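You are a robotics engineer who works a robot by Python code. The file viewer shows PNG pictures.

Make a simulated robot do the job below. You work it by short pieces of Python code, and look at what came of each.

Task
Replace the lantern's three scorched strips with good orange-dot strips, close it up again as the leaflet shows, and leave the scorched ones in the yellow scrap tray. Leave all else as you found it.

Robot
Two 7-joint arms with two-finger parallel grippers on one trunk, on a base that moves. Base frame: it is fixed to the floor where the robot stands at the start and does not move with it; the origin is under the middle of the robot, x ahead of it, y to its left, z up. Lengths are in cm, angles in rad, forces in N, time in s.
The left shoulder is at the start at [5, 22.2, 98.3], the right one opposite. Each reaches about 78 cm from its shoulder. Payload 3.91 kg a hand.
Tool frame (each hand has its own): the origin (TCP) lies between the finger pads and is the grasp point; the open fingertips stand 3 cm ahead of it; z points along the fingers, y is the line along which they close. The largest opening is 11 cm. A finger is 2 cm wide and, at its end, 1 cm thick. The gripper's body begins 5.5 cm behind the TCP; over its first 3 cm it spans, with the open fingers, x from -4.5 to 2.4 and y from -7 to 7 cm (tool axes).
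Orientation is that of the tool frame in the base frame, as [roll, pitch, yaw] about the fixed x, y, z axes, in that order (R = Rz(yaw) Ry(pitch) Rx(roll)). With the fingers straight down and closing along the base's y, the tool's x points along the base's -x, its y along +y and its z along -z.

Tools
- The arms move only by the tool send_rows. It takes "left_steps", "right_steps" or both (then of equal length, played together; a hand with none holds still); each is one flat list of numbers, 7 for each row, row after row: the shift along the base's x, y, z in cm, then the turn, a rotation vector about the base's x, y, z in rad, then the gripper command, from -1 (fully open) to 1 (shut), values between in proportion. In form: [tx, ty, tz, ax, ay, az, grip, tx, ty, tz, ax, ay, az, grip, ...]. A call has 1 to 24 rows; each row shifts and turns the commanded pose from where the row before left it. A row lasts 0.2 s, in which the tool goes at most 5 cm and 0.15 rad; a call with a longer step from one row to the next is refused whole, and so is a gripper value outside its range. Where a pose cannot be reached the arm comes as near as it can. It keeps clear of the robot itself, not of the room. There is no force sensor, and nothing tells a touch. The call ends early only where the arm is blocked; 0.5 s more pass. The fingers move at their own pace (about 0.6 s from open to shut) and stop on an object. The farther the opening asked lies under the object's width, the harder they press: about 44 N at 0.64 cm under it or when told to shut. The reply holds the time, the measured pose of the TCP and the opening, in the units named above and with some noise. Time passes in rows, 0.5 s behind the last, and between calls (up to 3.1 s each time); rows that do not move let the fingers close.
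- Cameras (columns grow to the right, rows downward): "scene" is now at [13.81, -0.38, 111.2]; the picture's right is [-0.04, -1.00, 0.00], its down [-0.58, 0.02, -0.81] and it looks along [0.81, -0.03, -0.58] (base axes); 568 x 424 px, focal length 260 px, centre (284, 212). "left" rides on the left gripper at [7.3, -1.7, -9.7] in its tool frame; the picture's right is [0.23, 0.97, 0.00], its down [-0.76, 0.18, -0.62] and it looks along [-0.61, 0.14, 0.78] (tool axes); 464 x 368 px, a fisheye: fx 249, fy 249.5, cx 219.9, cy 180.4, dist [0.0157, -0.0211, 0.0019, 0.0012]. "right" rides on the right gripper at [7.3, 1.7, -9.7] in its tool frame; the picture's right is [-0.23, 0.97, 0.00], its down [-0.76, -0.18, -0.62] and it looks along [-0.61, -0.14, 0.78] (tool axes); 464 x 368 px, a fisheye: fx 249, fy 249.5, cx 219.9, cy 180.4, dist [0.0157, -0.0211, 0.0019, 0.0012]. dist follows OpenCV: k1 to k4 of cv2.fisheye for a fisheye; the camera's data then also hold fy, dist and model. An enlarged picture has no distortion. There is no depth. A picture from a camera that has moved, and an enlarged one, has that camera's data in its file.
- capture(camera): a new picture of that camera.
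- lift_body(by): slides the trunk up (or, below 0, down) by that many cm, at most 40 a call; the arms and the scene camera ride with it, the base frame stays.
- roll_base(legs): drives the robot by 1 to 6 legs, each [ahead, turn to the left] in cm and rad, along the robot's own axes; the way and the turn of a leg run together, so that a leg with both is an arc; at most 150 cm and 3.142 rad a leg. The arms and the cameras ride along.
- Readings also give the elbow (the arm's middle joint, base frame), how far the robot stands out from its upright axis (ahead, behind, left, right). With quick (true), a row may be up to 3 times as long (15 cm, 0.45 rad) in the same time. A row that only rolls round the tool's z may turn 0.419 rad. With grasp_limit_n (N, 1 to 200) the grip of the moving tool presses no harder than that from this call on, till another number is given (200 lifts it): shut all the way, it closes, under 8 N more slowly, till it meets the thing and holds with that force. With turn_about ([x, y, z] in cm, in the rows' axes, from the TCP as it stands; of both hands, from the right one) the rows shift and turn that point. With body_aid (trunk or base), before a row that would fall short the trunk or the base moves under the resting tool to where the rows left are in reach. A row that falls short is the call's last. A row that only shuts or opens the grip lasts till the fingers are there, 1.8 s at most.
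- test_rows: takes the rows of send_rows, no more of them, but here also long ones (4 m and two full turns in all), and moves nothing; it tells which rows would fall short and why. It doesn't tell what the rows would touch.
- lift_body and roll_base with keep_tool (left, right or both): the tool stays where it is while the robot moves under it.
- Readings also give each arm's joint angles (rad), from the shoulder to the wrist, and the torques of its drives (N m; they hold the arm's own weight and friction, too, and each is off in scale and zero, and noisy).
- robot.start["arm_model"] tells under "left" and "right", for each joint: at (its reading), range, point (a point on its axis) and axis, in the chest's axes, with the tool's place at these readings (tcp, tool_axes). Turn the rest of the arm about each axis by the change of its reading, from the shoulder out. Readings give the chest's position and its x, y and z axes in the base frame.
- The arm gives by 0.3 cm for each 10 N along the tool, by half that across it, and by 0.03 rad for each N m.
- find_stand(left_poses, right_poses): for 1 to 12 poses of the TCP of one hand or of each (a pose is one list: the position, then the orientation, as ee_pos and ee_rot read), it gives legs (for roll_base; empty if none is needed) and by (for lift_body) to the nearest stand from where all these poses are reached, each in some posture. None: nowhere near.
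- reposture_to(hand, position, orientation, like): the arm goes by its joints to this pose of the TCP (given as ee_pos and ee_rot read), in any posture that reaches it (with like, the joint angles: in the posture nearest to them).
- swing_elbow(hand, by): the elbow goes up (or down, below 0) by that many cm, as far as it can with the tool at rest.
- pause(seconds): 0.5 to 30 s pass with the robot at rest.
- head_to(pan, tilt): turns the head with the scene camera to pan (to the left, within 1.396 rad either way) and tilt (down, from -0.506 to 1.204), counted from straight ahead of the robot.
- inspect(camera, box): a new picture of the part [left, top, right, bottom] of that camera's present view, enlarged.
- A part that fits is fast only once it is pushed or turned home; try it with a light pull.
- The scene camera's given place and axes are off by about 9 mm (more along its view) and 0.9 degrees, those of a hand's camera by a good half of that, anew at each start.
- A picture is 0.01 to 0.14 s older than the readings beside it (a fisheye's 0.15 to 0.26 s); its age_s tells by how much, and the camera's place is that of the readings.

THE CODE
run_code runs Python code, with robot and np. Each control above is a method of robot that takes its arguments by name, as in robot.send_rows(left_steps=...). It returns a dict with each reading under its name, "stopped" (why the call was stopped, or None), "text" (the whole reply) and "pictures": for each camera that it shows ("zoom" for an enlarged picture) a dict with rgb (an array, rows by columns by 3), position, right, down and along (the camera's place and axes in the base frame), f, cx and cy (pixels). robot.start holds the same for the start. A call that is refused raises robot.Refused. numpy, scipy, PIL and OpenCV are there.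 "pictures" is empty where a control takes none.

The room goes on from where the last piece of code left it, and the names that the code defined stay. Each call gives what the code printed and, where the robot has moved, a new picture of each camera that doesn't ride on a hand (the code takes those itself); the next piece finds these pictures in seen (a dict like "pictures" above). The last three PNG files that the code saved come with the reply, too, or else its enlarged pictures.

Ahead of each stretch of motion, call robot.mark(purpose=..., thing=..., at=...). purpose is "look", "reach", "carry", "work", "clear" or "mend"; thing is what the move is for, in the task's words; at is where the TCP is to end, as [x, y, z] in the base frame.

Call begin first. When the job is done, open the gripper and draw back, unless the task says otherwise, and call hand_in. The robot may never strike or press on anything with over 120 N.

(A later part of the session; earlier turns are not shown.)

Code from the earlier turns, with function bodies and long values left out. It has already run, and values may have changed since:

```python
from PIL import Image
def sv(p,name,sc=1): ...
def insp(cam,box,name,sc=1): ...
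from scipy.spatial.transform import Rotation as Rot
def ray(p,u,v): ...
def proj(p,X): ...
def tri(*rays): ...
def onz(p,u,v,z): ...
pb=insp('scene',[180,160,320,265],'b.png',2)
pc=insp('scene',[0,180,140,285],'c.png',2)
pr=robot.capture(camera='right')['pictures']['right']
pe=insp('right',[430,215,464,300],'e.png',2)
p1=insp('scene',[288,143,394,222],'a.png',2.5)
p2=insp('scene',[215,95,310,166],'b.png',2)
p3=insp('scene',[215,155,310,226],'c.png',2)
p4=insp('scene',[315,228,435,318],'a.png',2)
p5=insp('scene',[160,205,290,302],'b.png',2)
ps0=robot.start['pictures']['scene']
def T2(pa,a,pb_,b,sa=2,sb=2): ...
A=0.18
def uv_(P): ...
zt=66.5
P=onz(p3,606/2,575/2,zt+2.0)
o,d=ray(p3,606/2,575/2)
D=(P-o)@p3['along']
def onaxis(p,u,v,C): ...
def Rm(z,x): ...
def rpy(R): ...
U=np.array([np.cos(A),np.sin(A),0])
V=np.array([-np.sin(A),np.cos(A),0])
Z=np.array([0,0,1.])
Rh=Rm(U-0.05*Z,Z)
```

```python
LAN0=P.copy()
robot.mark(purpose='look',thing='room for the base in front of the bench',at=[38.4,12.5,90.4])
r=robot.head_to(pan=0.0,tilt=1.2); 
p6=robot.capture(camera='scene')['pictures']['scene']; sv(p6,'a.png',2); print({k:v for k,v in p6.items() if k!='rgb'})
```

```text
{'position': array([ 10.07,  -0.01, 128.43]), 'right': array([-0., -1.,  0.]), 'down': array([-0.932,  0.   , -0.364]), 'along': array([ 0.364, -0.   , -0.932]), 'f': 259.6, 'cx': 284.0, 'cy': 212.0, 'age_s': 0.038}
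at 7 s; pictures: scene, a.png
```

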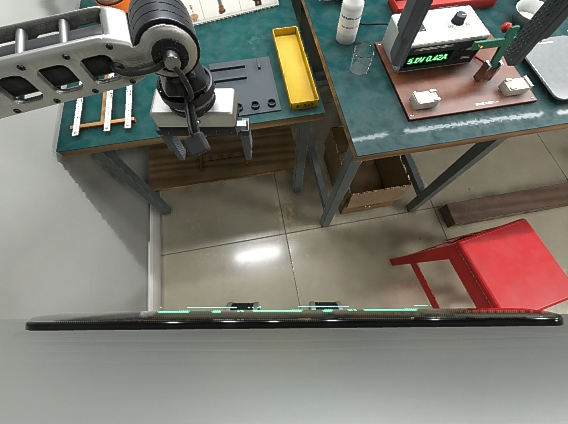

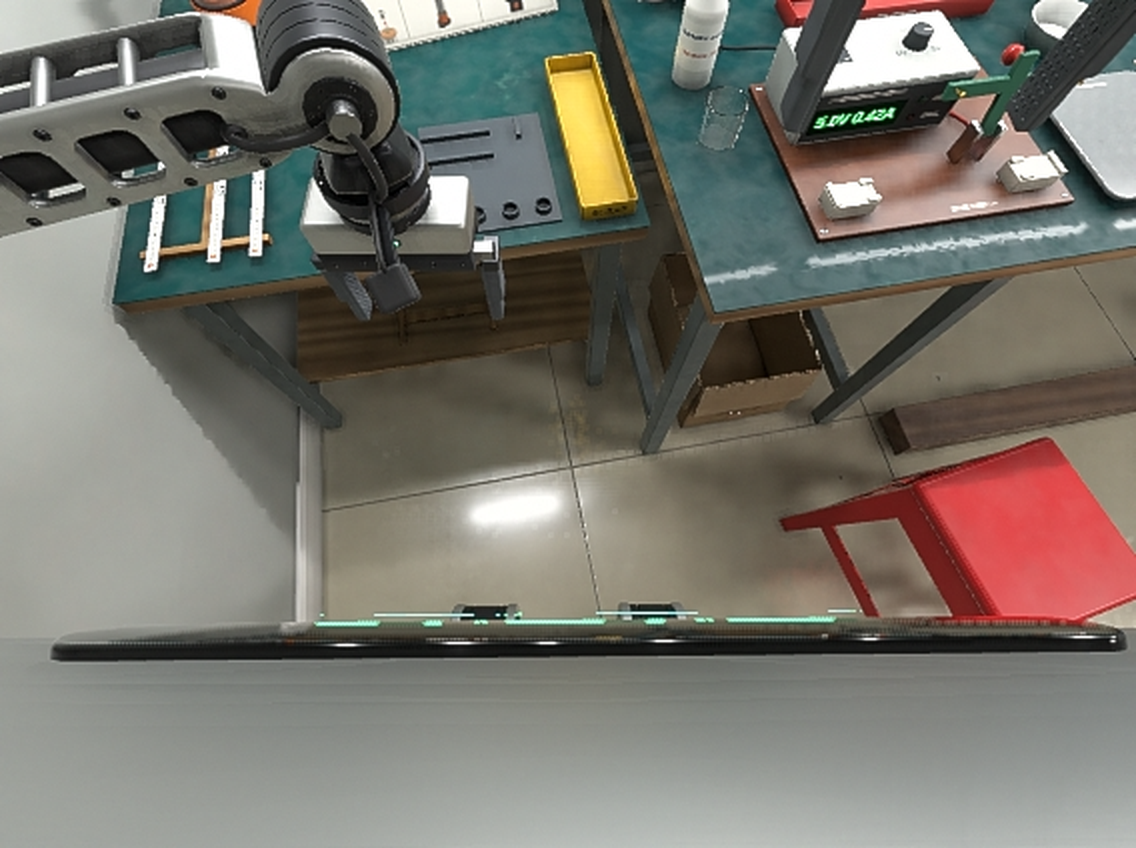

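```python
for n,a in dict(legL=(335,424),legR=(595,384),legRT=(650,452),stool=(785,523),sk1=(322,510),sk2=(324,612),tile1=(322,510),tile2=(890,412)).items():
    Q=onz(p6,a[0]/2,a[1]/2,0); print(n,Q,uv_(Q))
for n,a in dict(FL=(113,304),FR=(650,229),d1=(151,263),d2=(214,255),d3=(256,250)).items():
    Q=onz(p6,a[0]/2,a[1]/2,66.5 if n[0]=='F' else 68); print(n,Q,uv_(Q))
Q=onz(p6,715/2,315/2,75.6);print(uv_(Q))
AM=robot.start['arm_model']
def fk(h,q):
    m=AM[h]; R=np.eye(3); t=np.zeros(3); pts=[]; axs=[]
    for i in range(7):
        p=R@np.array(m['point'][i])+t; a=R@np.array(m['axis'][i]); a/=np.linalg.norm(a)
        pts.append(p); axs.append(a)
        Ri=Rot.from_rotvec(a*(q[i]-m['at'][i])).as_matrix()
        R=Ri@R; t=Ri@(t-p)+p
    return R@np.array(m['tcp'])+t, R@np.array(m['tool_axes']).T, np.array(pts), np.array(axs)
from scipy.optimize import least_squares
def ik(h,p,R,q0,w=0.02,qref=None):
    rg=np.array(AM[h]['range']); qref=np.array(q0 if qref is None else qref)
    def f(q):
        P_,R_,_,_=fk(h,q)
        return np.r_[P_-p,30*Rot.from_matrix(R_@R.T).as_rotvec(),w*(q-qref)]
    s=least_squares(f,np.clip(q0,rg[:,0]+.021,rg[:,1]-.021),bounds=(rg[:,0]+.02,rg[:,1]-.02))
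    return s.x,np.linalg.norm(s.fun[:6])
ST=r
print(fk('left',r['left_joint angles'])[0]+r['chest position'],r['left_ee_pos'],fk('left',r['left_joint angles'])[2][3]+r['chest position'],r['left_elbow'])
rng=np.random.default_rng(0)
def sols(h,p,R,n=30):
    rg=np.array(AM[h]['range']); out=[]
    for k in range(n):
        q,e=ik(h,np.array(p,float),R,rng.uniform(rg[:,0],rg[:,1]),w=0.001)
        if e<0.05: out.append((q,fk(h,q)[2][3],np.min(np.minimum(q-rg[:,0],rg[:,1]-q))))
    return sorted(out,key=lambda s:s[1][1])
X_=np.array([1.,0,0]);Y_=np.array([0,1.,0])
for xs in (Z,-Z):
    print('cam',xs)
    for q,e,m in sols('left',[50,22,-12],Rm(X_,xs),24): print(q,e,round(m,2))
```

```text
legL [60.208 61.843  0.   ] [70.307 50.065  0.   ]
legR [71.949 -7.418  0.   ] [ 69.459 -20.179   0.   ]
legRT [ 52.375 -21.346   0.   ] [ 47.707 -30.378   0.   ]
stool [ 33.92  -53.645   0.   ] [ 23.768 -58.852   0.   ]
sk1 [37.183 61.334  0.   ] [47.563 53.686  0.   ]
sk2 [13.255 56.752  0.   ] [23.201 53.462  0.   ]
tile1 [37.183 61.334  0.   ] [47.563 53.686  0.   ]
tile2 [ 63.63  -86.301   0.   ] [ 47.152 -96.299   0.   ]
FL [52.383 64.013 66.5  ] [62.997 53.6   66.5  ]
FR [ 65.645 -12.326  66.5  ] [ 62.378 -23.879  66.5  ]
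d1 [58.234 59.25  68.   ] [67.901 47.867 68.   ]
d2 [59.631 50.642 68.   ] [67.734 39.148 68.   ]
d3 [60.513 44.824 68.   ] [67.56  33.266 68.   ]
[ 40.752 -25.211  75.6  ]
[38.374 12.437 90.375] [38.33, 12.57, 90.33] [ 27.265  39.076 109.766] [26.96, 39.22, 110.07]
cam [0. 0. 1.]
[ 0.075 -0.381  0.196  2.259  0.241 -0.774  2.574] [  9.053  11.505 -27.544] 0.02
[ 0.056 -0.274  0.134  2.259  0.175 -0.751  2.732] [  8.605  14.422 -28.568] 0.13
[ 0.041 -0.11   0.047  2.259  0.064 -0.73   2.982] [  8.22   19.045 -29.487] 0.02
[ 0.057  0.247 -0.138  2.259 -0.182 -0.753 -2.754] [  8.639  29.229 -28.767] 0.25
[ 0.1    0.449 -0.259  2.26   2.842  0.804  0.681] [  9.634  34.674 -26.708] 0.02
[ 0.1    0.449 -0.259  2.26   2.842  0.804  0.681] [  9.634  34.674 -26.708] 0.02
[ 0.1    0.449 -0.259  2.26   2.842  0.804  0.682] [  9.637  34.683 -26.703] 0.02
[ 0.178  0.643 -0.404  2.259 -0.386 -0.875 -2.193] [ 11.117  39.428 -23.587] 0.25
[ 0.284  0.795 -0.561  2.259 -0.435 -0.945 -1.988] [ 12.675  42.714 -20.272] 0.25
[ 0.459  0.937 -0.789  2.259 -0.465 -1.027 -1.786] [ 14.581  45.37  -16.192] 0.25
[ 1.55   1.043 -2.036  2.259 -0.436 -1.298 -1.196] [21.493 47.045 -1.251] 0.25
cam [-0. -0. -1.]
[ 0.046 -0.183  0.085  2.259  0.114 -0.737 -0.271] [  8.35   16.982 -29.176] 0.22
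[ 0.066  0.301 -0.168  2.259 -0.215 -0.764  0.468] [  8.855  30.722 -28.333] 0.25
[-1.02   2.544  0.365  2.259 -0.265 -1.509  2.515] [27.293 38.376 11.485] 0.02
[ 0.18   0.647 -0.407  2.259 -0.387 -0.877  0.954] [ 11.157  39.528 -23.504] 0.25
[-1.065  2.459  0.439  2.26   2.842  1.483 -0.718] [26.556 40.334  9.856] 0.02
[ 0.222  0.716 -0.473  2.259 -0.412 -0.907  1.047] [ 11.821  41.068 -22.093] 0.25
[-1.132  2.365  0.538  2.259 -0.336 -1.448  2.319] [25.61  42.34   7.766] 0.02
[ 0.281  0.792 -0.558  2.26   2.707  0.945 -1.992] [ 12.642  42.661 -20.339] 0.16
[ 1.636  1.019 -2.136  2.259 -0.426 -1.319  1.995] [22.078 46.678  0.035] 0.25
[ 0.66   1.025 -1.027  2.259 -0.474 -1.093  1.504] [ 16.187  46.767 -12.735] 0.25
[ 1.363  1.078 -1.823  2.259 -0.452 -1.255  1.851] [20.339 47.529 -3.75 ] 0.25
[ 1.36   1.078 -1.82   2.259 -0.452 -1.254  1.85 ] [20.321 47.534 -3.789] 0.25
[ 0.944  1.081 -1.352  2.259 -0.472 -1.164  1.658] [17.979 47.574 -8.865] 0.25
[ 1.041  1.089 -1.462  2.259 -0.469 -1.186  1.703] [18.53  47.675 -7.672] 0.25
at 7 s; pictures: none, as the robot has not moved
```

```python
def B(u,v,z): return u*U+v*V+z*Z
def ike(h,p,R,q0,ey=None,we=0.05):
    rg=np.array(AM[h]['range'])
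    def f(q):
        P_,R_,pts,_=fk(h,q)
        return np.r_[P_-p,30*Rot.from_matrix(R_@R.T).as_rotvec(),0.01*(q-q0),0 if ey is None else we*0.2*(pts[3][1]-ey)]
    s=least_squares(f,np.clip(q0,rg[:,0]+.021,rg[:,1]-.021),bounds=(rg[:,0]+.02,rg[:,1]-.02))
    return s.x,round(np.linalg.norm(s.fun[:6]),2),fk(h,s.x)[2][3]
def Raz(phi,cam=-1,pitch=0.):  # hand comes from azimuth phi (deg, + = from the right), robot axes
    a=np.radians(phi); return Rm([np.cos(a)*np.cos(pitch),np.sin(a)*np.cos(pitch),-np.sin(pitch)],[0,0,cam])
q=np.array([0.06,0.3,-0.17,2.2,-0.2,-0.76,0.47])
for p,phi in [((50,20,-28),0),((60,25,-28),0),((70.6,25,-28),0),((60,20,-25),-10),((48,7,-25),-30),((48,7,-28),-60),((48,7,-28),-90)]:
    q,e,el=ike('left',np.array(p,float),Raz(phi),q,ey=30); print(p,phi,q,e,el)
def drive(legs,s):
    x,y,th=s; out=[]
    for d,t in legs:
        for k in range(20):
            th+=t/40; x+=d/20*np.cos(th); y+=d/20*np.sin(th); th+=t/40; out.append((x,y,th))
    return np.array(out)
G=B(40,9,0)
s=least_squares(lambda w:(drive([[10,w[0]],[w[1],0],[10,w[2]]],(0.4,0.06,-0.002))[-1]-[G[0],G[1],A])*[1,1,30],[.5,20,-.3]); print(s.x)
legs=[[10,s.x[0]],[s.x[1],0],[10,s.x[2]]]
tr=drive(legs,(0.4,0.06,-0.002))
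for rel in [(53,25),(10,38),(-29,25),(36,-25),(27,-49)]:
    pts=np.array([uv_([x+rel[0]*np.cos(t)-rel[1]*np.sin(t),y+rel[0]*np.sin(t)+rel[1]*np.cos(t),0]) for x,y,t in tr]); print(rel,pts.min(0),pts.max(0))
```

```text
(50, 20, -28) 0 [-0.104  0.283 -0.308  1.858 -1.094 -0.38   1.313] 0.0 [  3.914  29.954 -28.791]
(60, 25, -28) 0 [ 0.198  0.28  -0.227  1.494 -0.971 -0.204  1.28 ] 0.0 [ 12.572  30.019 -27.78 ]
(70.6, 25, -28) 0 [ 0.645  0.283 -0.51   0.904  1.452  0.248 -0.921] 0.0 [ 23.736  29.596 -22.01 ]
(60, 20, -25) -10 [ 0.234  0.31  -0.295  1.58   2.842  0.183 -2.488] 0.0 [ 13.491  30.741 -27.298]
(48, 7, -25) -30 [ 0.053  0.414 -0.562  1.919  2.842  0.196 -2.47 ] 0.0 [  8.147  33.214 -27.552]
(48, 7, -28) -60 [ 0.122  0.285 -0.256  1.6    1.804 -0.796 -1.466] 0.0 [ 10.414  30.117 -28.253]
(48, 7, -28) -90 [ 0.465  0.286 -0.331  1.141  1.974 -1.404 -1.617] 0.0 [ 19.588  30.    -24.831]
[ 0.507 20.999 -0.325]
(53, 25) [52.529 16.328  0.   ] [93.    47.991  0.   ]
(10, 38) [ 7.629 35.877  0.   ] [50.    47.723  0.   ]
(-29, 25) [-25.496  15.136   0.   ] [11. 34.  0.]
(36, -25) [ 32.556 -30.408   0.   ] [76.   -4.82  0.  ]
(27, -49) [ 19.921 -52.709   0.   ] [ 71.394 -30.437   0.   ]
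at 7 s; pictures: none, as the robot has not moved
```

```python
q,e,el=ike('left',np.array([48,19,-21.]),Raz(0),np.array([0.06,0.3,-0.17,2.2,-0.2,-0.76,0.47]),ey=28); print(q,e,el)
robot.mark(purpose='reach',thing='lantern',at=list(B(88,28,99.3)))
robot.head_to(pan=0.25,tilt=0.65)
r=robot.reposture_to(hand='left',position=[48,19,99.3],orientation=rpy(Raz(0)),like=[float(a) for a in q]); print(r['text'])
```

```text
[-0.141  0.211 -0.249  2.123 -0.62  -0.489  0.736] 0.0 [  2.814  27.976 -29.189]
solution.py:74: UserWarning: Gimbal lock detected. Setting third angle to zero since it is not possible to uniquely determine all angles.
time: 12.5
left_ee_pos: [47.92, 18.98, 99.33]
left_ee_rot: [-0.298, 1.568, -0.302]
left_grip_width: 11.02
left_joint angles: [0.464, 0.881, -1.119, 2.122, -0.824, -1.103, 1.644]
left_joint torques: [8.4, 3.09, 6.28, 3.55, -1.0, -0.18, 0.22]
left_elbow: [14.59, 44.02, 102.62]
right_ee_pos: [36.13, -17.91, 110.99]
right_ee_rot: [-3.141, 0.0, -3.14]
right_grip_width: 11.01
right_joint angles: [1.403, 0.792, -1.009, 2.086, -1.454, 2.012, -1.855]
right_joint torques: [6.5, -0.08, 7.09, 0.22, 0.1, 0.04, -0.15]
right_elbow: [27.13, -42.27, 117.66]
trunk travel left (down, up): [-44.5, 3.7]
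robot x, y, heading: [0.4, 0.06, -0.002]
stands out: [51.0, 29.3, 50.8, 49.2]
chest position: [0.01, 0.04, 120.35]
chest axes: [[1.0, 0.0, 0.0], [0.0, 1.0, 0.0], [0.0, 0.0, 1.0]]
head pan, tilt: [0.25, 0.649]
at 12 s; pictures: scene
```

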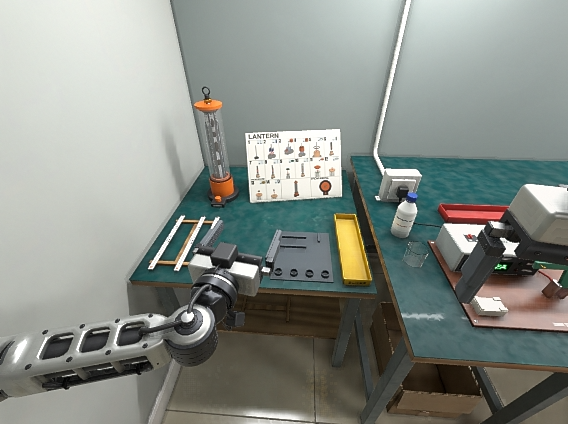

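```python
import warnings; warnings.filterwarnings('ignore')
r=robot.swing_elbow(hand='left',by=-11); print(r['text'])
pS1=robot.capture(camera='scene')['pictures']['scene']
pS1a=insp('scene',[125,190,255,287],'a.png',2)
pS1b=insp('scene',[255,205,385,302],'b.png',2)
pL1=robot.capture(camera='left')['pictures']['left']; sv(pL1,'l.png',2)
```

```text
time: 14.1
left_ee_pos: [47.94, 19.01, 99.31]
left_ee_rot: [0.554, 1.567, 0.55]
left_grip_width: 11.02
left_joint angles: [-0.113, 0.312, -0.314, 2.122, -0.707, -0.545, 0.902]
left_joint torques: [5.22, 0.47, 3.11, 5.91, -0.39, 0.51, 0.14]
left_elbow: [3.98, 30.92, 91.76]
right_ee_pos: [36.11, -17.93, 110.96]
right_ee_rot: [-3.141, 0.0, -3.14]
right_grip_width: 11.01
right_joint angles: [1.401, 0.792, -1.009, 2.086, -1.454, 2.012, -1.855]
right_joint torques: [7.07, 0.13, 7.44, 0.17, 0.1, 0.1, -0.05]
right_elbow: [27.13, -42.27, 117.66]
trunk travel left (down, up): [-44.5, 3.7]
robot x, y, heading: [0.4, 0.06, -0.002]
stands out: [51.0, 29.3, 37.0, 49.2]
chest position: [-0.0, 0.02, 120.34]
chest axes: [[1.0, 0.0, 0.0001], [0.0, 1.0, 0.0002], [-0.0001, -0.0002, 1.0]]
head pan, tilt: [0.25, 0.649]
at 14 s; pictures: scene, a.png, b.png, l.png
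```

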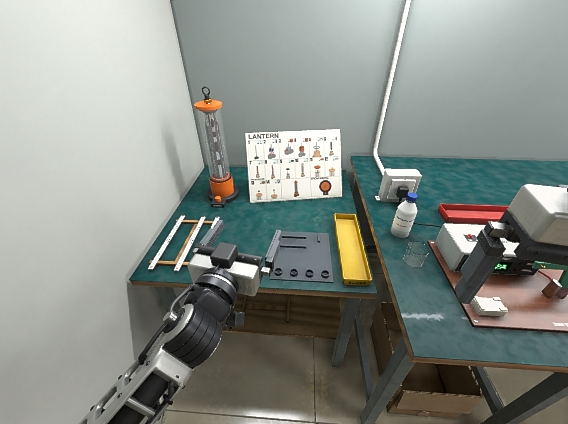

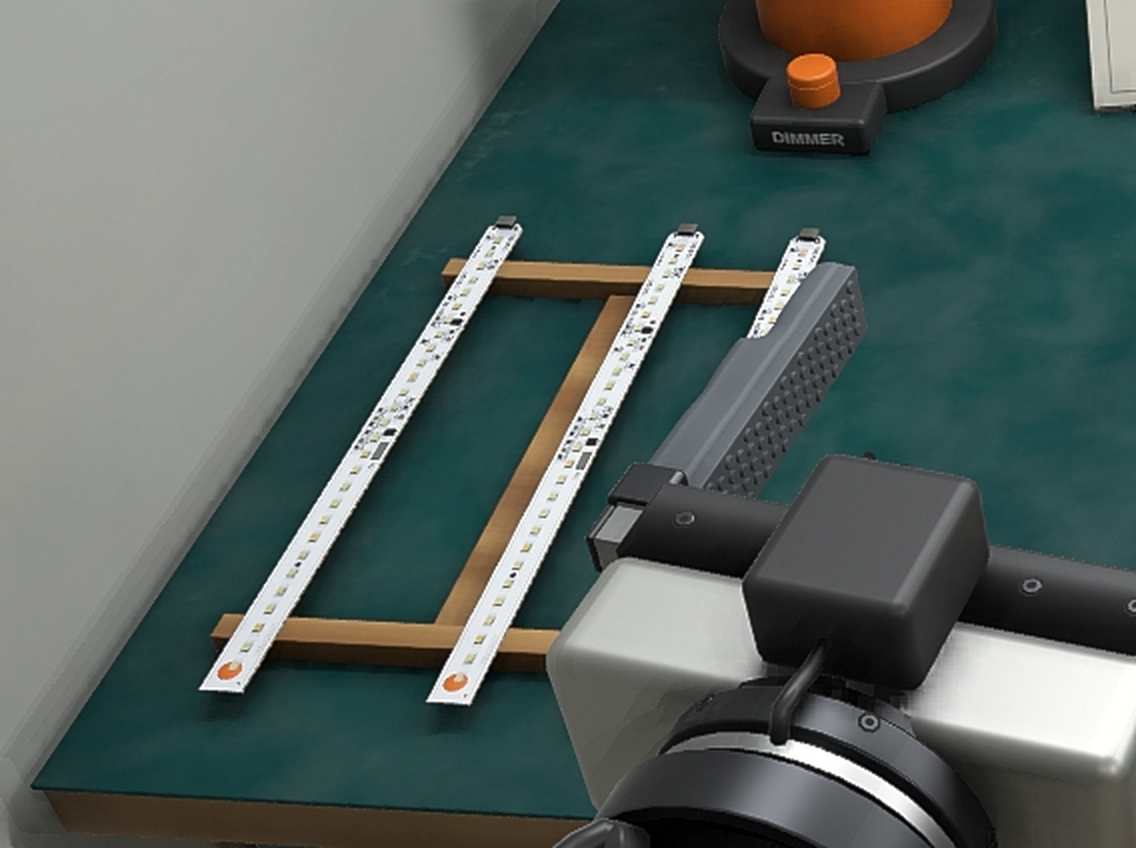

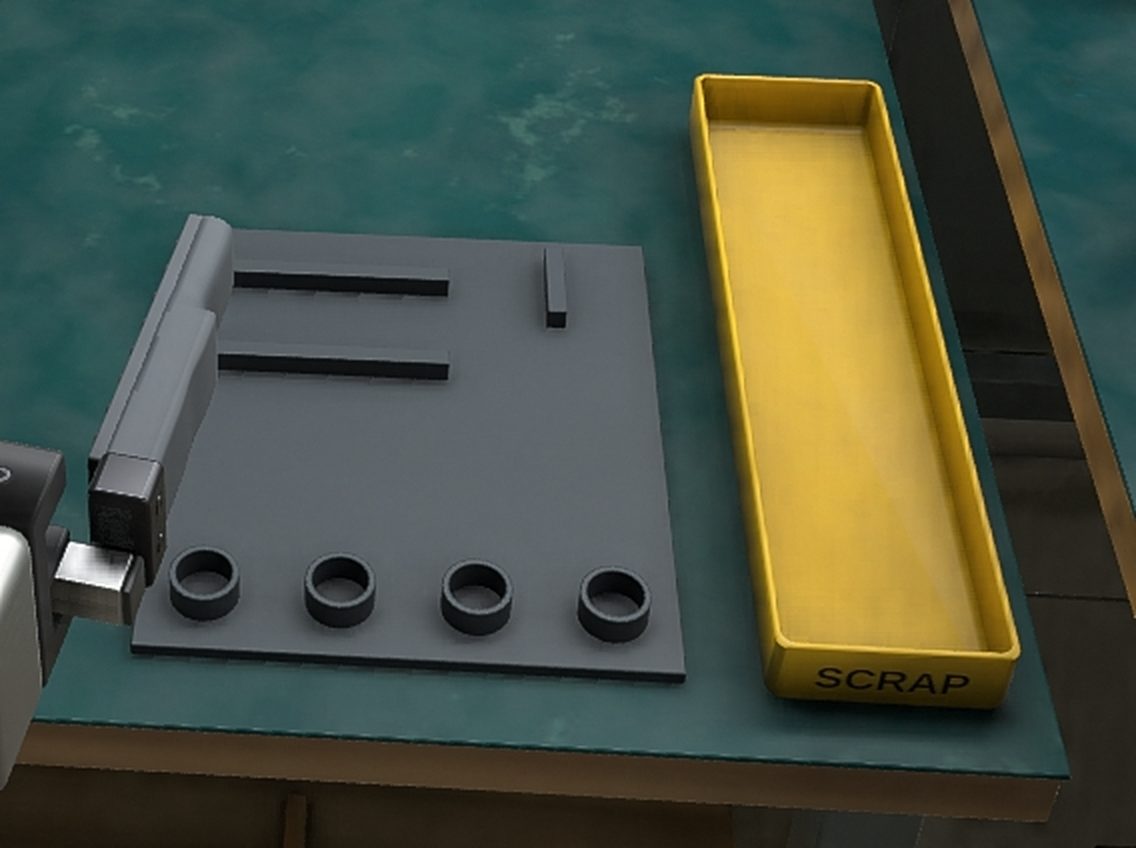

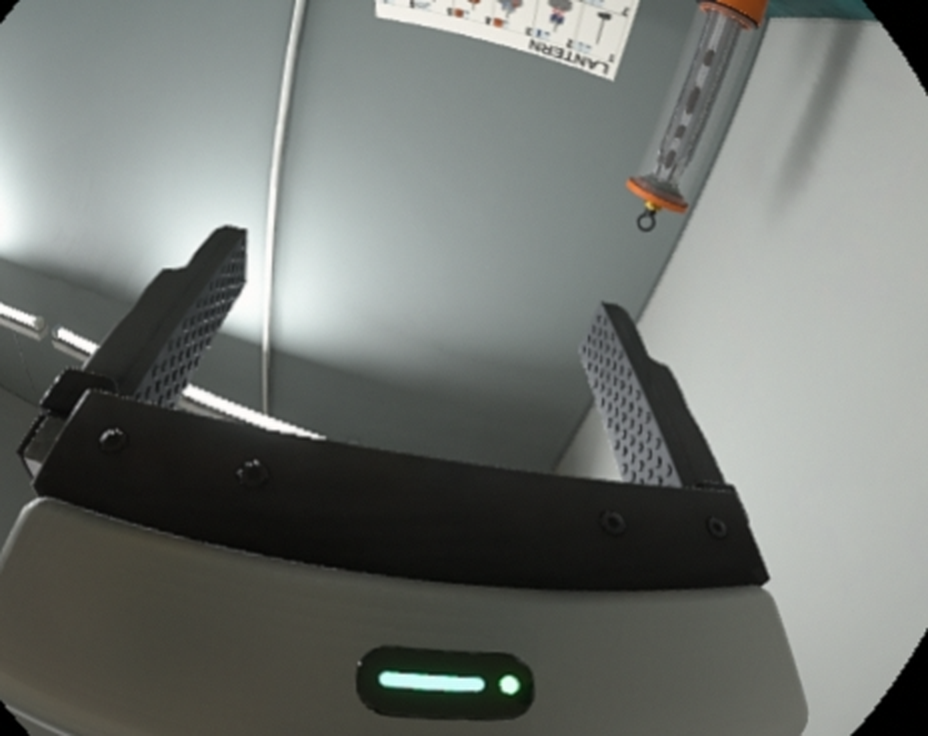

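```python
robot.mark(purpose='reach',thing='lantern',at=list(B(88,28,99.3)))
r=robot.roll_base(legs=[[10,0.507],[21,0],[10,-0.325]]); print(r['text'])
print(uv_([*r['robot x, y, heading'][:2],0]))
```

```text
time: 18.5
left_ee_pos: [81.05, 43.2, 99.35]
left_ee_rot: [1.534, 1.57, 1.721]
left_grip_width: 11.02
left_joint angles: [-0.11, 0.305, -0.319, 2.126, -0.712, -0.56, 0.899]
left_joint torques: [5.15, 0.36, 2.91, 5.74, -0.51, 0.34, 0.15]
left_elbow: [35.39, 46.59, 91.54]
right_ee_pos: [75.96, 4.86, 111.04]
right_ee_rot: [3.14, 0.001, -2.959]
right_grip_width: 11.01
right_joint angles: [1.401, 0.791, -1.009, 2.084, -1.454, 2.012, -1.855]
right_joint torques: [6.67, -0.76, 7.37, 0.04, 0.12, 0.03, -0.03]
right_elbow: [71.03, -20.67, 117.6]
trunk travel left (down, up): [-44.5, 3.8]
robot x, y, heading: [37.31, 16.08, 0.175]
stands out: [51.0, 29.3, 36.8, 49.2]
chest position: [37.16, 15.87, 120.16]
chest axes: [[0.9836, 0.1801, 0.0001], [-0.1801, 0.9836, 0.0001], [-0.0001, -0.0001, 1.0]]
head pan, tilt: [0.25, 0.649]
[39.586  9.141  0.   ]
at 19 s; pictures: scene
```

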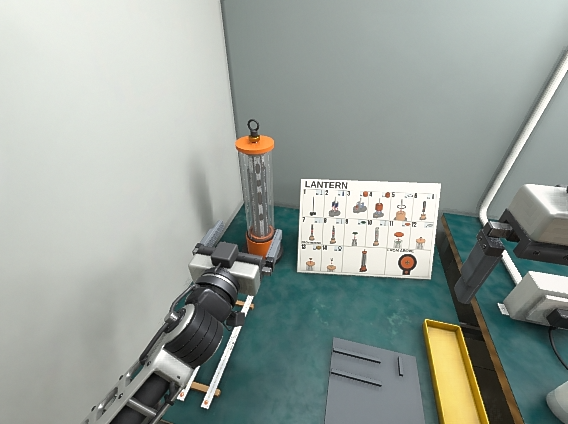

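```python
pS2=robot.capture(camera='scene')['pictures']['scene']
pS2a=insp('scene',[208,112,303,183],'a.png',2)
pS2b=insp('scene',[293,205,388,276],'b.png',2)
pL2=robot.capture(camera='left')['pictures']['left']; sv(pL2,'l.png',2)
```

```text
at 19 s; pictures: a.png, b.png, l.png
```

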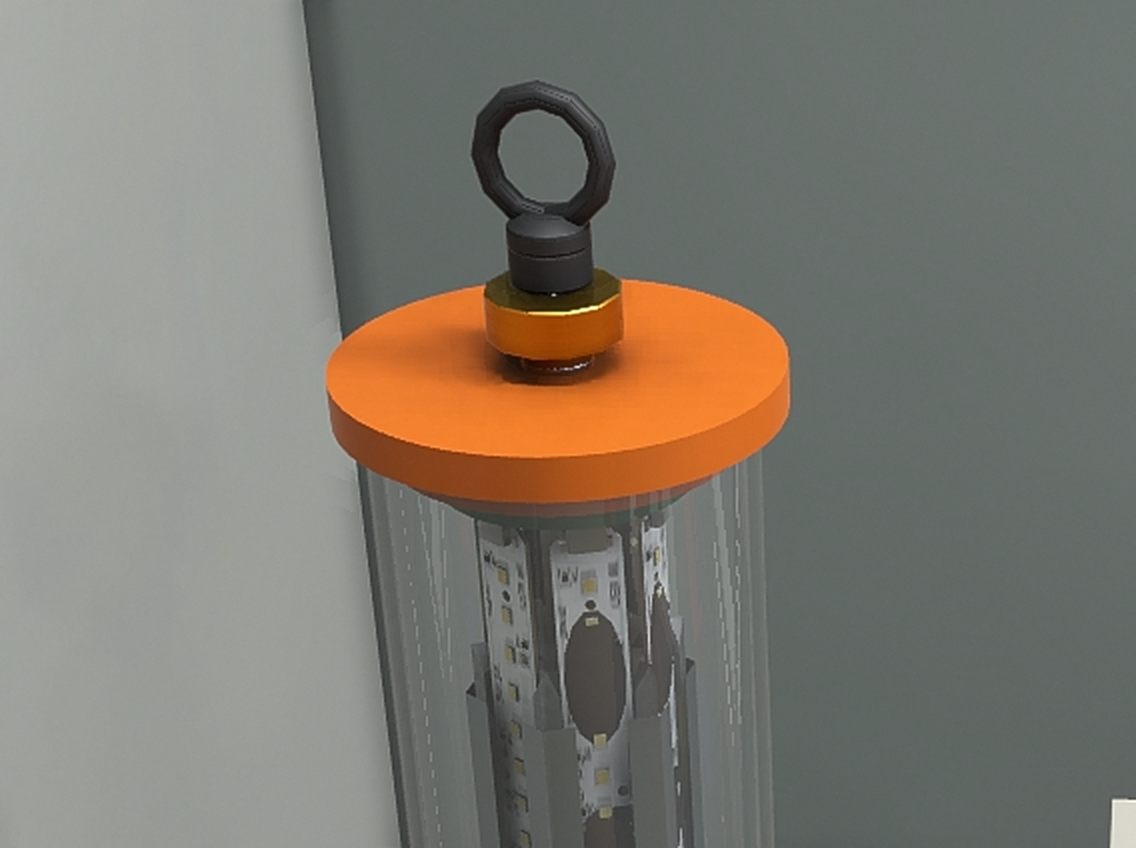

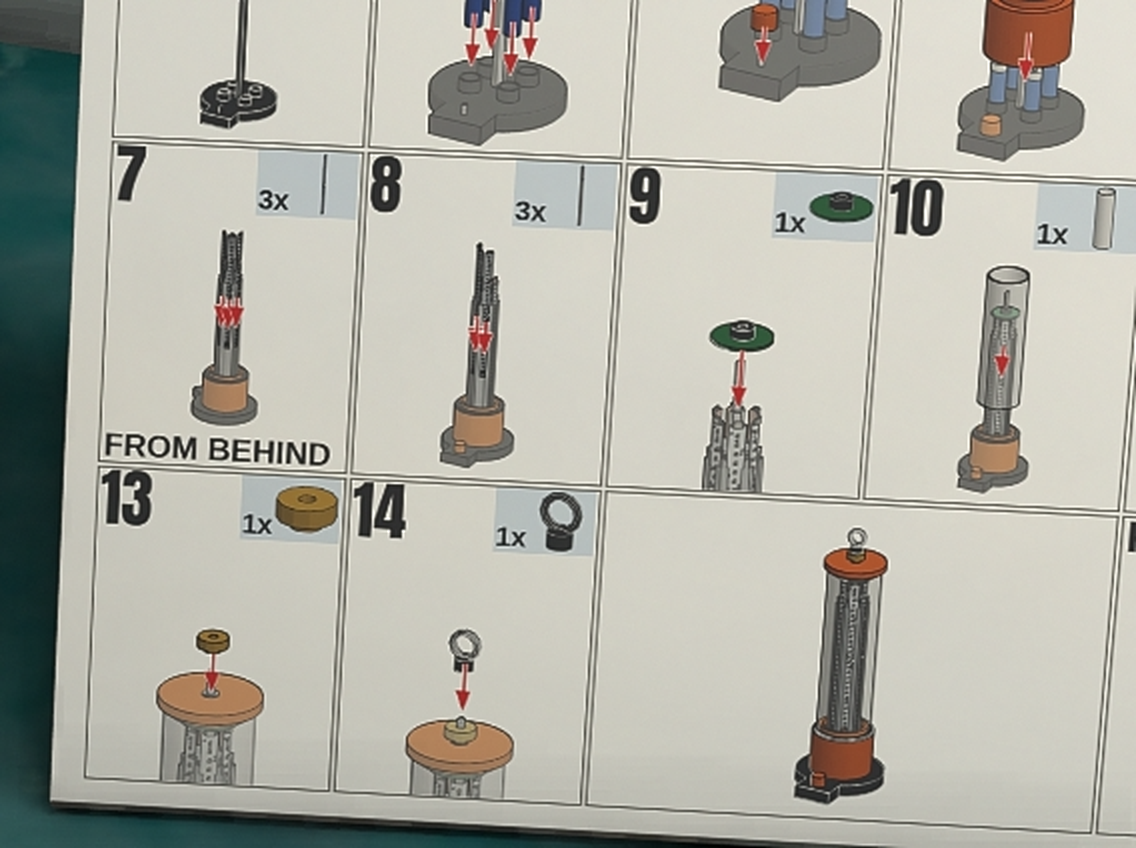

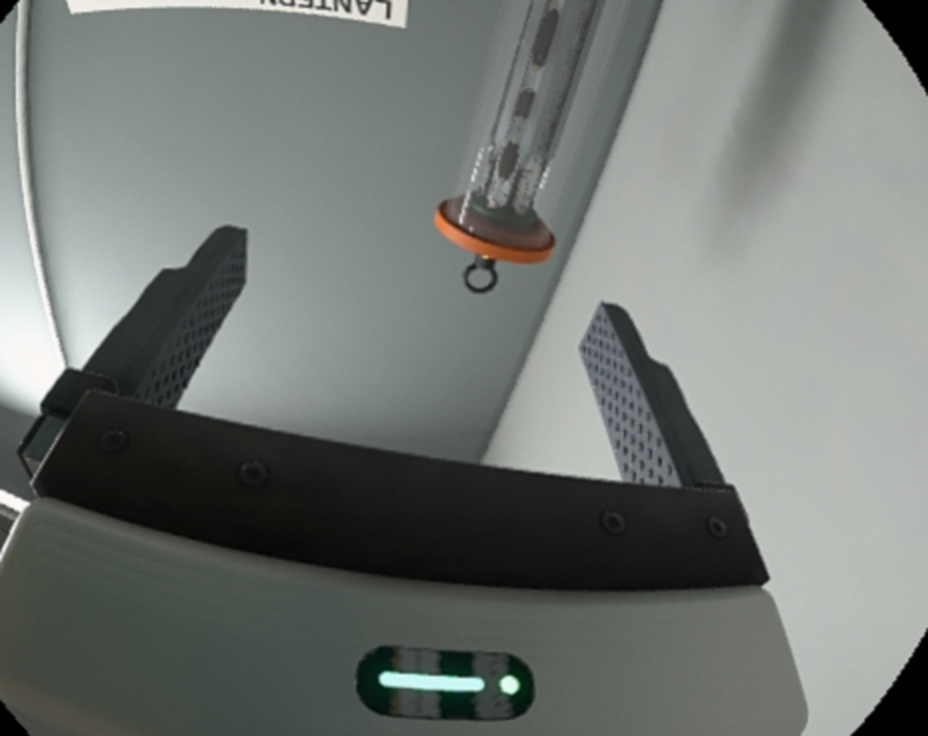

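```python
rs=[ray(p2,548/2,125/2),ray(pS2a,543/2,154/2),ray(pL2,480/2,277/2),ray(pL1,646/2,221/2)]
print(tri(*rs)); print(tri(rs[1],rs[2])); print(tri(rs[0],rs[1])); print(tri(rs[2],rs[3]))
def pose(h,r_=None):
    r_=r_ or ST
    return np.array(r_[h+'_ee_pos'],float),Rot.from_euler('xyz',r_[h+'_ee_rot']).as_matrix()
ST=r
from PIL import ImageDraw
def overlay(p,name,pts=(),lines=(),sc=2,col=(255,0,0),rot=False):
    im=Image.fromarray(np.asarray(p['rgb']).astype(np.uint8)); im=im.resize((int(im.width*sc),int(im.height*sc)),Image.LANCZOS); d=ImageDraw.Draw(im)
    for X in pts:
        u,v=proj(p,X)*sc; d.line([u-5,v,u+5,v],fill=col); d.line([u,v-5,u,v+5],fill=col)
    for L in lines:
        q=proj(p,np.array(L))*sc; d.line([tuple(a) for a in q],fill=col)
    if rot: im=im.rotate(180)
    im.save(name)
def fingerpts(h,w=None):
    P_,R_=pose(h); w=w or ST[h+'_grip_width']
    return [P_+R_@np.array([x,y,3]) for y in (-w/2,w/2) for x in (-1,1)]
pa_=insp('left',[80,95,150,165],'a.png',2); overlay(pa_,'a.png',fingerpts('left'))
pb_=insp('left',[270,135,340,205],'b.png',2); overlay(pb_,'b.png',fingerpts('left'))
pc_=insp('scene',[195,210,290,281],'c.png',2); overlay(pc_,'c.png',fingerpts('left'))
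```

```text
(array([105.598,  54.258, 110.949]), [0.79, 0.5, 0.36, 0.98])
(array([105.721,  54.425, 110.917]), [0.41, 0.41])
(array([107.19 ,  55.917, 110.359]), [0.11, 0.11])
(array([107.801,  54.605, 111.723]), [0.25, 0.25])
at 19 s; pictures: a.png, b.png, c.png
```

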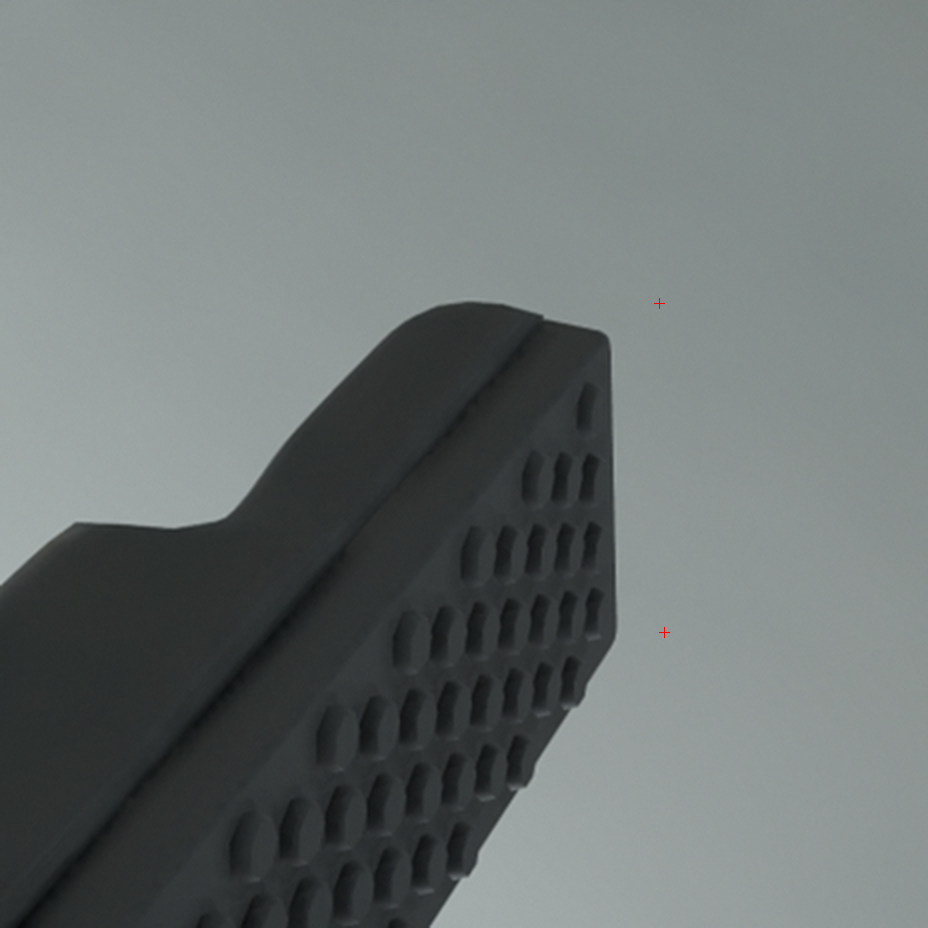

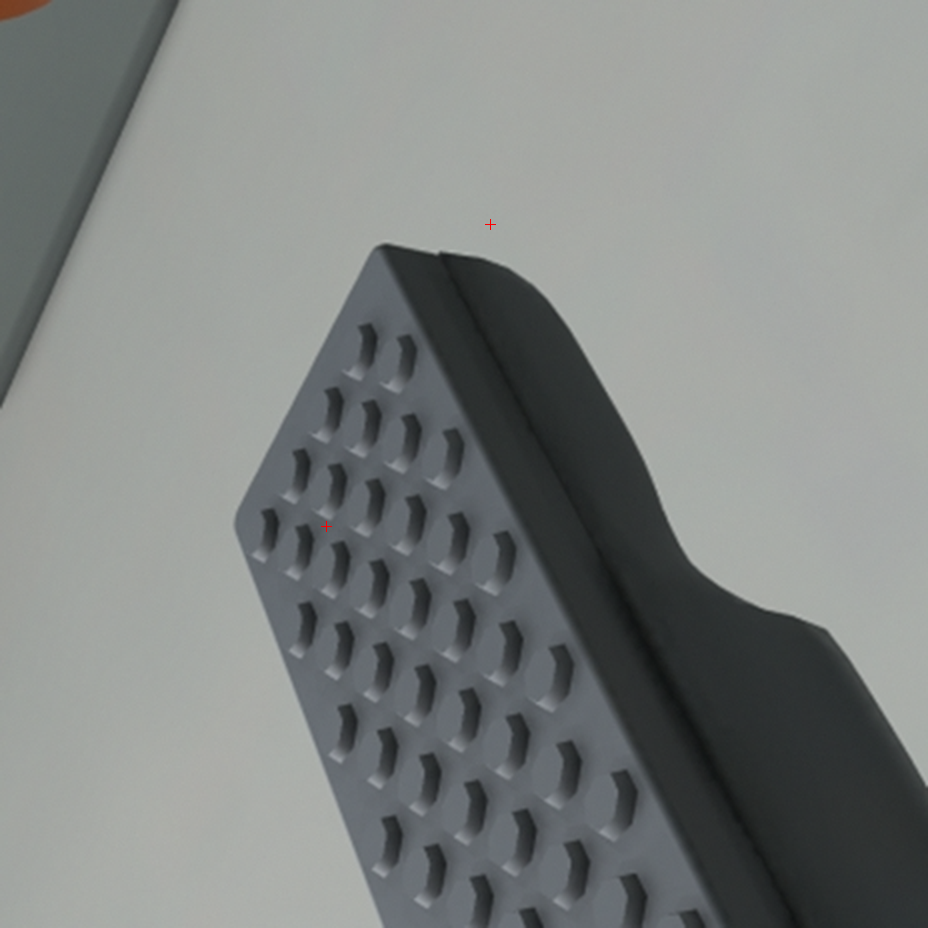

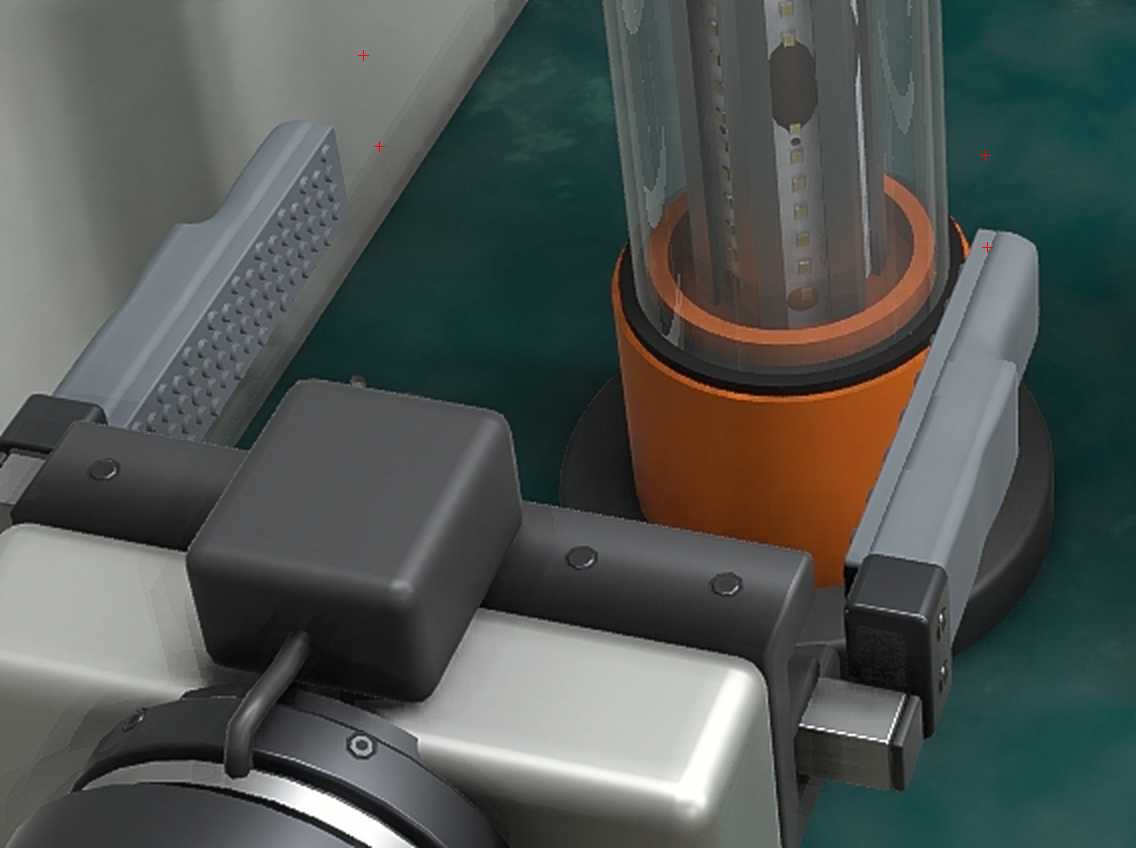

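```python
OBS=[]  # (pic, cam, name, u, v, handpose or None)
def slim(p): return {k:v for k,v in p.items() if k!='rgb'}
def ob(p,cam,name,u,v,sc=2,sig=1.0,st=None):
    hp=None
    if name[:2] in ('L:','R:'):
        st=st or ST; h='left' if name[0]=='L' else 'right'; hp=(*pose(h,st),st[h+'_grip_width'])
    OBS.append((slim(p),cam,name,u/sc,v/sc,hp,sig))
# finger tip corners: name L:sx,sy
ob(pa_,'left','L:+-',611,333);ob(pa_,'left','L:--',617,638);ob(pb_,'left','L:++',380,241);ob(pb_,'left','L:-+',233,523)
ob(pc_,'scene','L:-+',333,126);ob(pc_,'scene','L:++',348,211);ob(pc_,'scene','L:--',978,229)
pR2=robot.capture(camera='right')['pictures']['right']; sv(pR2,'r.png',2)
pd_=insp('scene',[440,240,535,311],'a.png',2); overlay(pd_,'a.png',fingerpts('right'))
pe_=insp('scene',[320,315,465,423],'b.png',2)
```

```text
at 19 s; pictures: r.png, a.png, b.png
```

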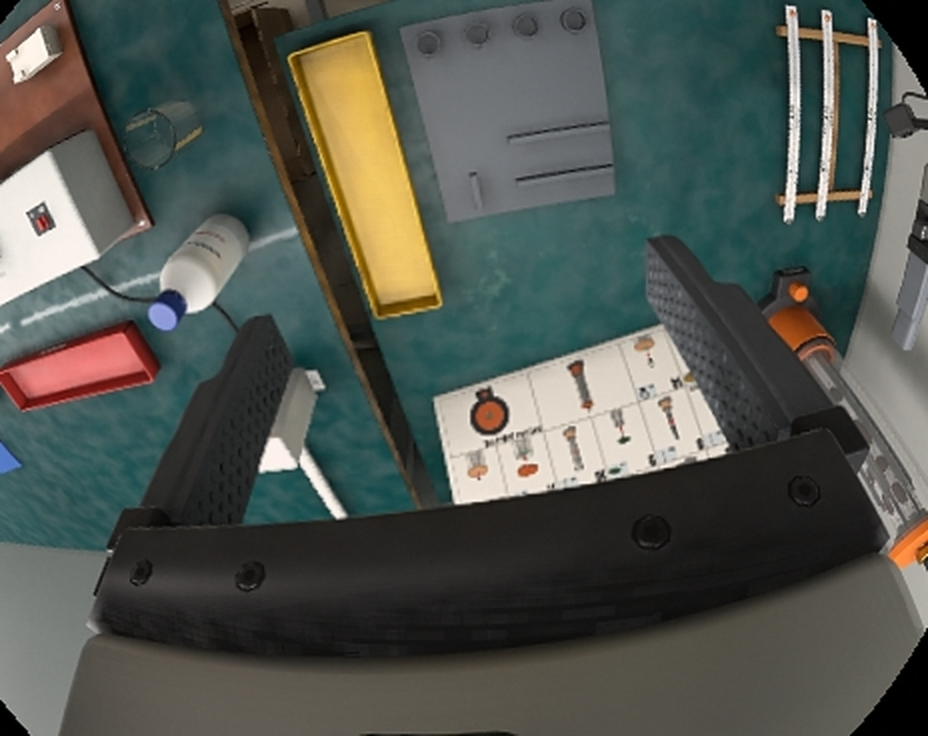

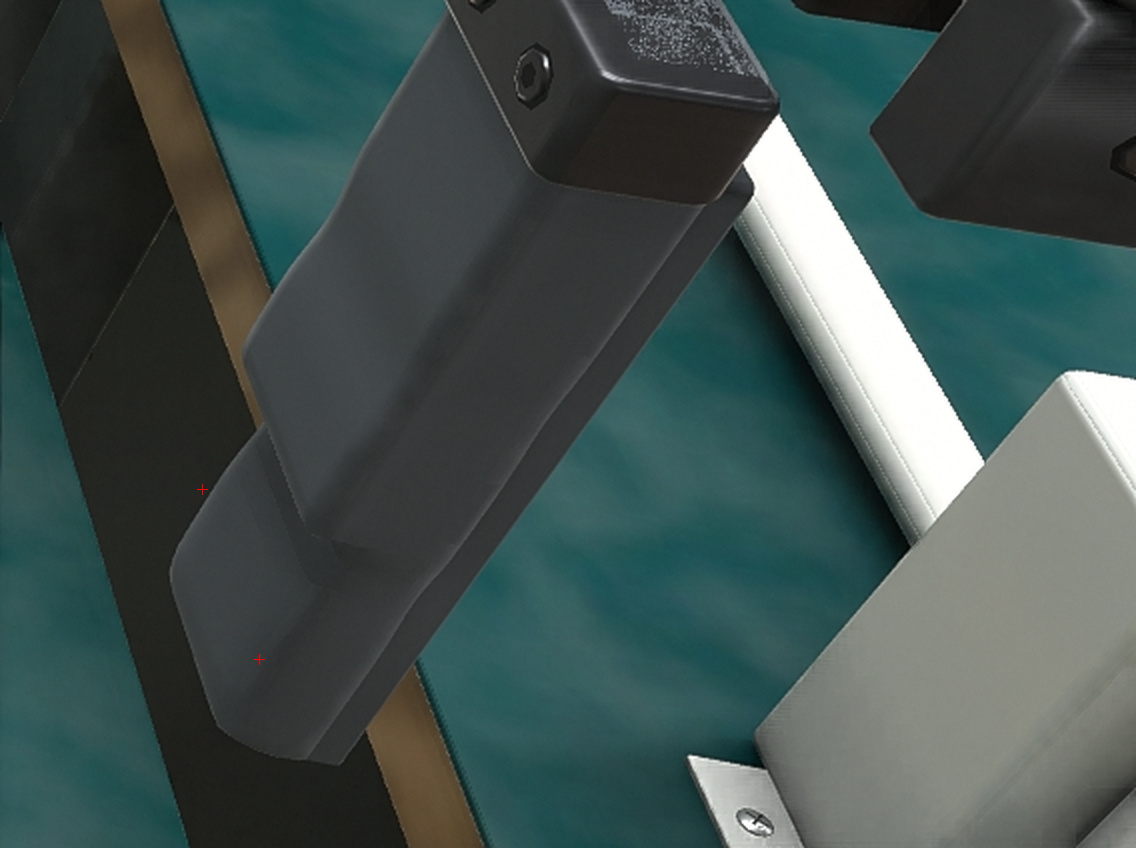

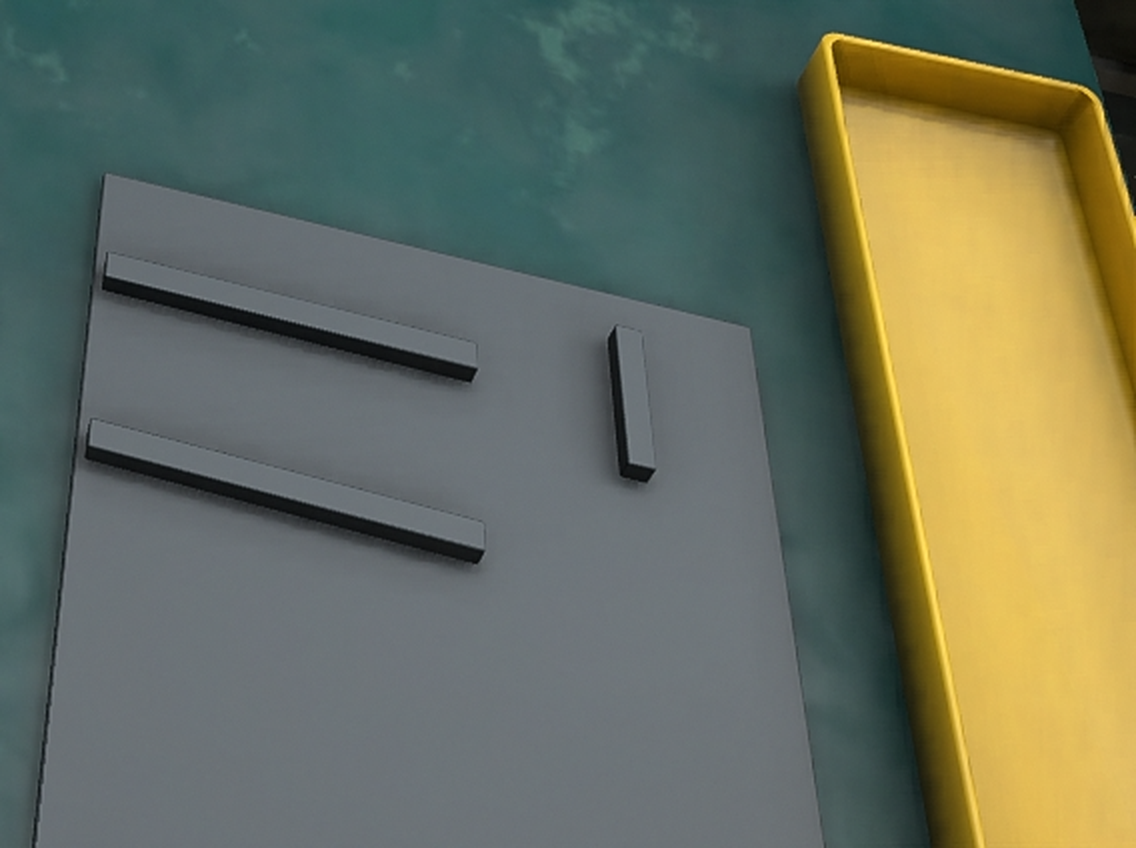

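```python
ob(pd_,'scene','R:++',340,765)
ob(pe_,'scene','plBL',105,173);ob(pe_,'scene','plBR',750,328)
ob(pb,'scene','plBR',653,249);ob(pb,'scene','plFR',752,595);ob(pb,'scene','plFL',128,686)
ob(p4,'scene','plBR',510,253);ob(p4,'scene','plFR',529,746)
ob(pS1b,'scene','plBR',641,246);ob(pS1b,'scene','plFR',685,675);ob(pS1b,'scene','plFL',131,646)
ob(p2,'scene','ring',548,125);ob(pS2a,'scene','ring',543,154);ob(pL2,'left','ring',480,277,sig=.7);ob(pL1,'left','ring',646,221,sig=.7)
ob(p1,'scene','lfTL',68,56,2.5);ob(p1,'scene','lfTR',1366,82,2.5);ob(p1,'scene','lfBL',41,962,2.5);ob(p1,'scene','lfBR',1311,1003,2.5)
ob(pS2a,'scene','lfTL',1111,799);ob(pS2b,'scene','lfBL',50,801);ob(pL1,'left','lfTL',614,80,sig=.7);ob(pL1,'left','lfTR',376,17,sig=.7);ob(pL2,'left','lfTL',406,28,sig=.7);ob(pL2,'left','lfTR',72,13,sig=.7)
ob(pc,'scene','dot1',140,674);ob(pc,'scene','dot2',486,626);ob(pc,'scene','dot3',707,594);ob(pS1a,'scene','dot1',230,670);ob(pS1a,'scene','dot2',455,682)
ob(p3,'scene','knob',542,622);ob(pe,'right','knob',617,338,sig=2);ob(pS1a,'scene','knob',812,69)
def mosaic(ps_,name,sc=1.0,cols=2):
    ims=[Image.fromarray(np.asarray(p['rgb']).astype(np.uint8)) for p in ps_]
    w=int(max(i.width for i in ims)*sc);h=int(max(i.height for i in ims)*sc)
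    M=Image.new('RGB',(w*cols,h*((len(ims)+cols-1)//cols)))
    for k,i in enumerate(ims): M.paste(i.resize((int(i.width*sc),int(i.height*sc)),Image.LANCZOS),((k%cols)*w,(k//cols)*h))
    M.save(name); print('cell',w,h,[i.size for i in ims])
def zoom(cam,box): return robot.inspect(camera=cam,box=[float(b) for b in box])['pictures']['zoom']
q1=insp('right',[195,0,315,120],'a.png',2)
q2=insp('right',[370,0,460,90],'b.png',2)
q3=zoom('right',[100,140,170,210]);q4=zoom('right',[295,100,365,170]);q5=zoom('right',[190,165,260,235]);q6=zoom('right',[370,90,440,160])
mosaic([q3,q4,q5,q6],'c.png',1.25)
```

```text
cell 580 580 [(464, 464), (464, 464), (464, 464), (464, 464)]
at 19 s; pictures: a.png, b.png, c.png
```

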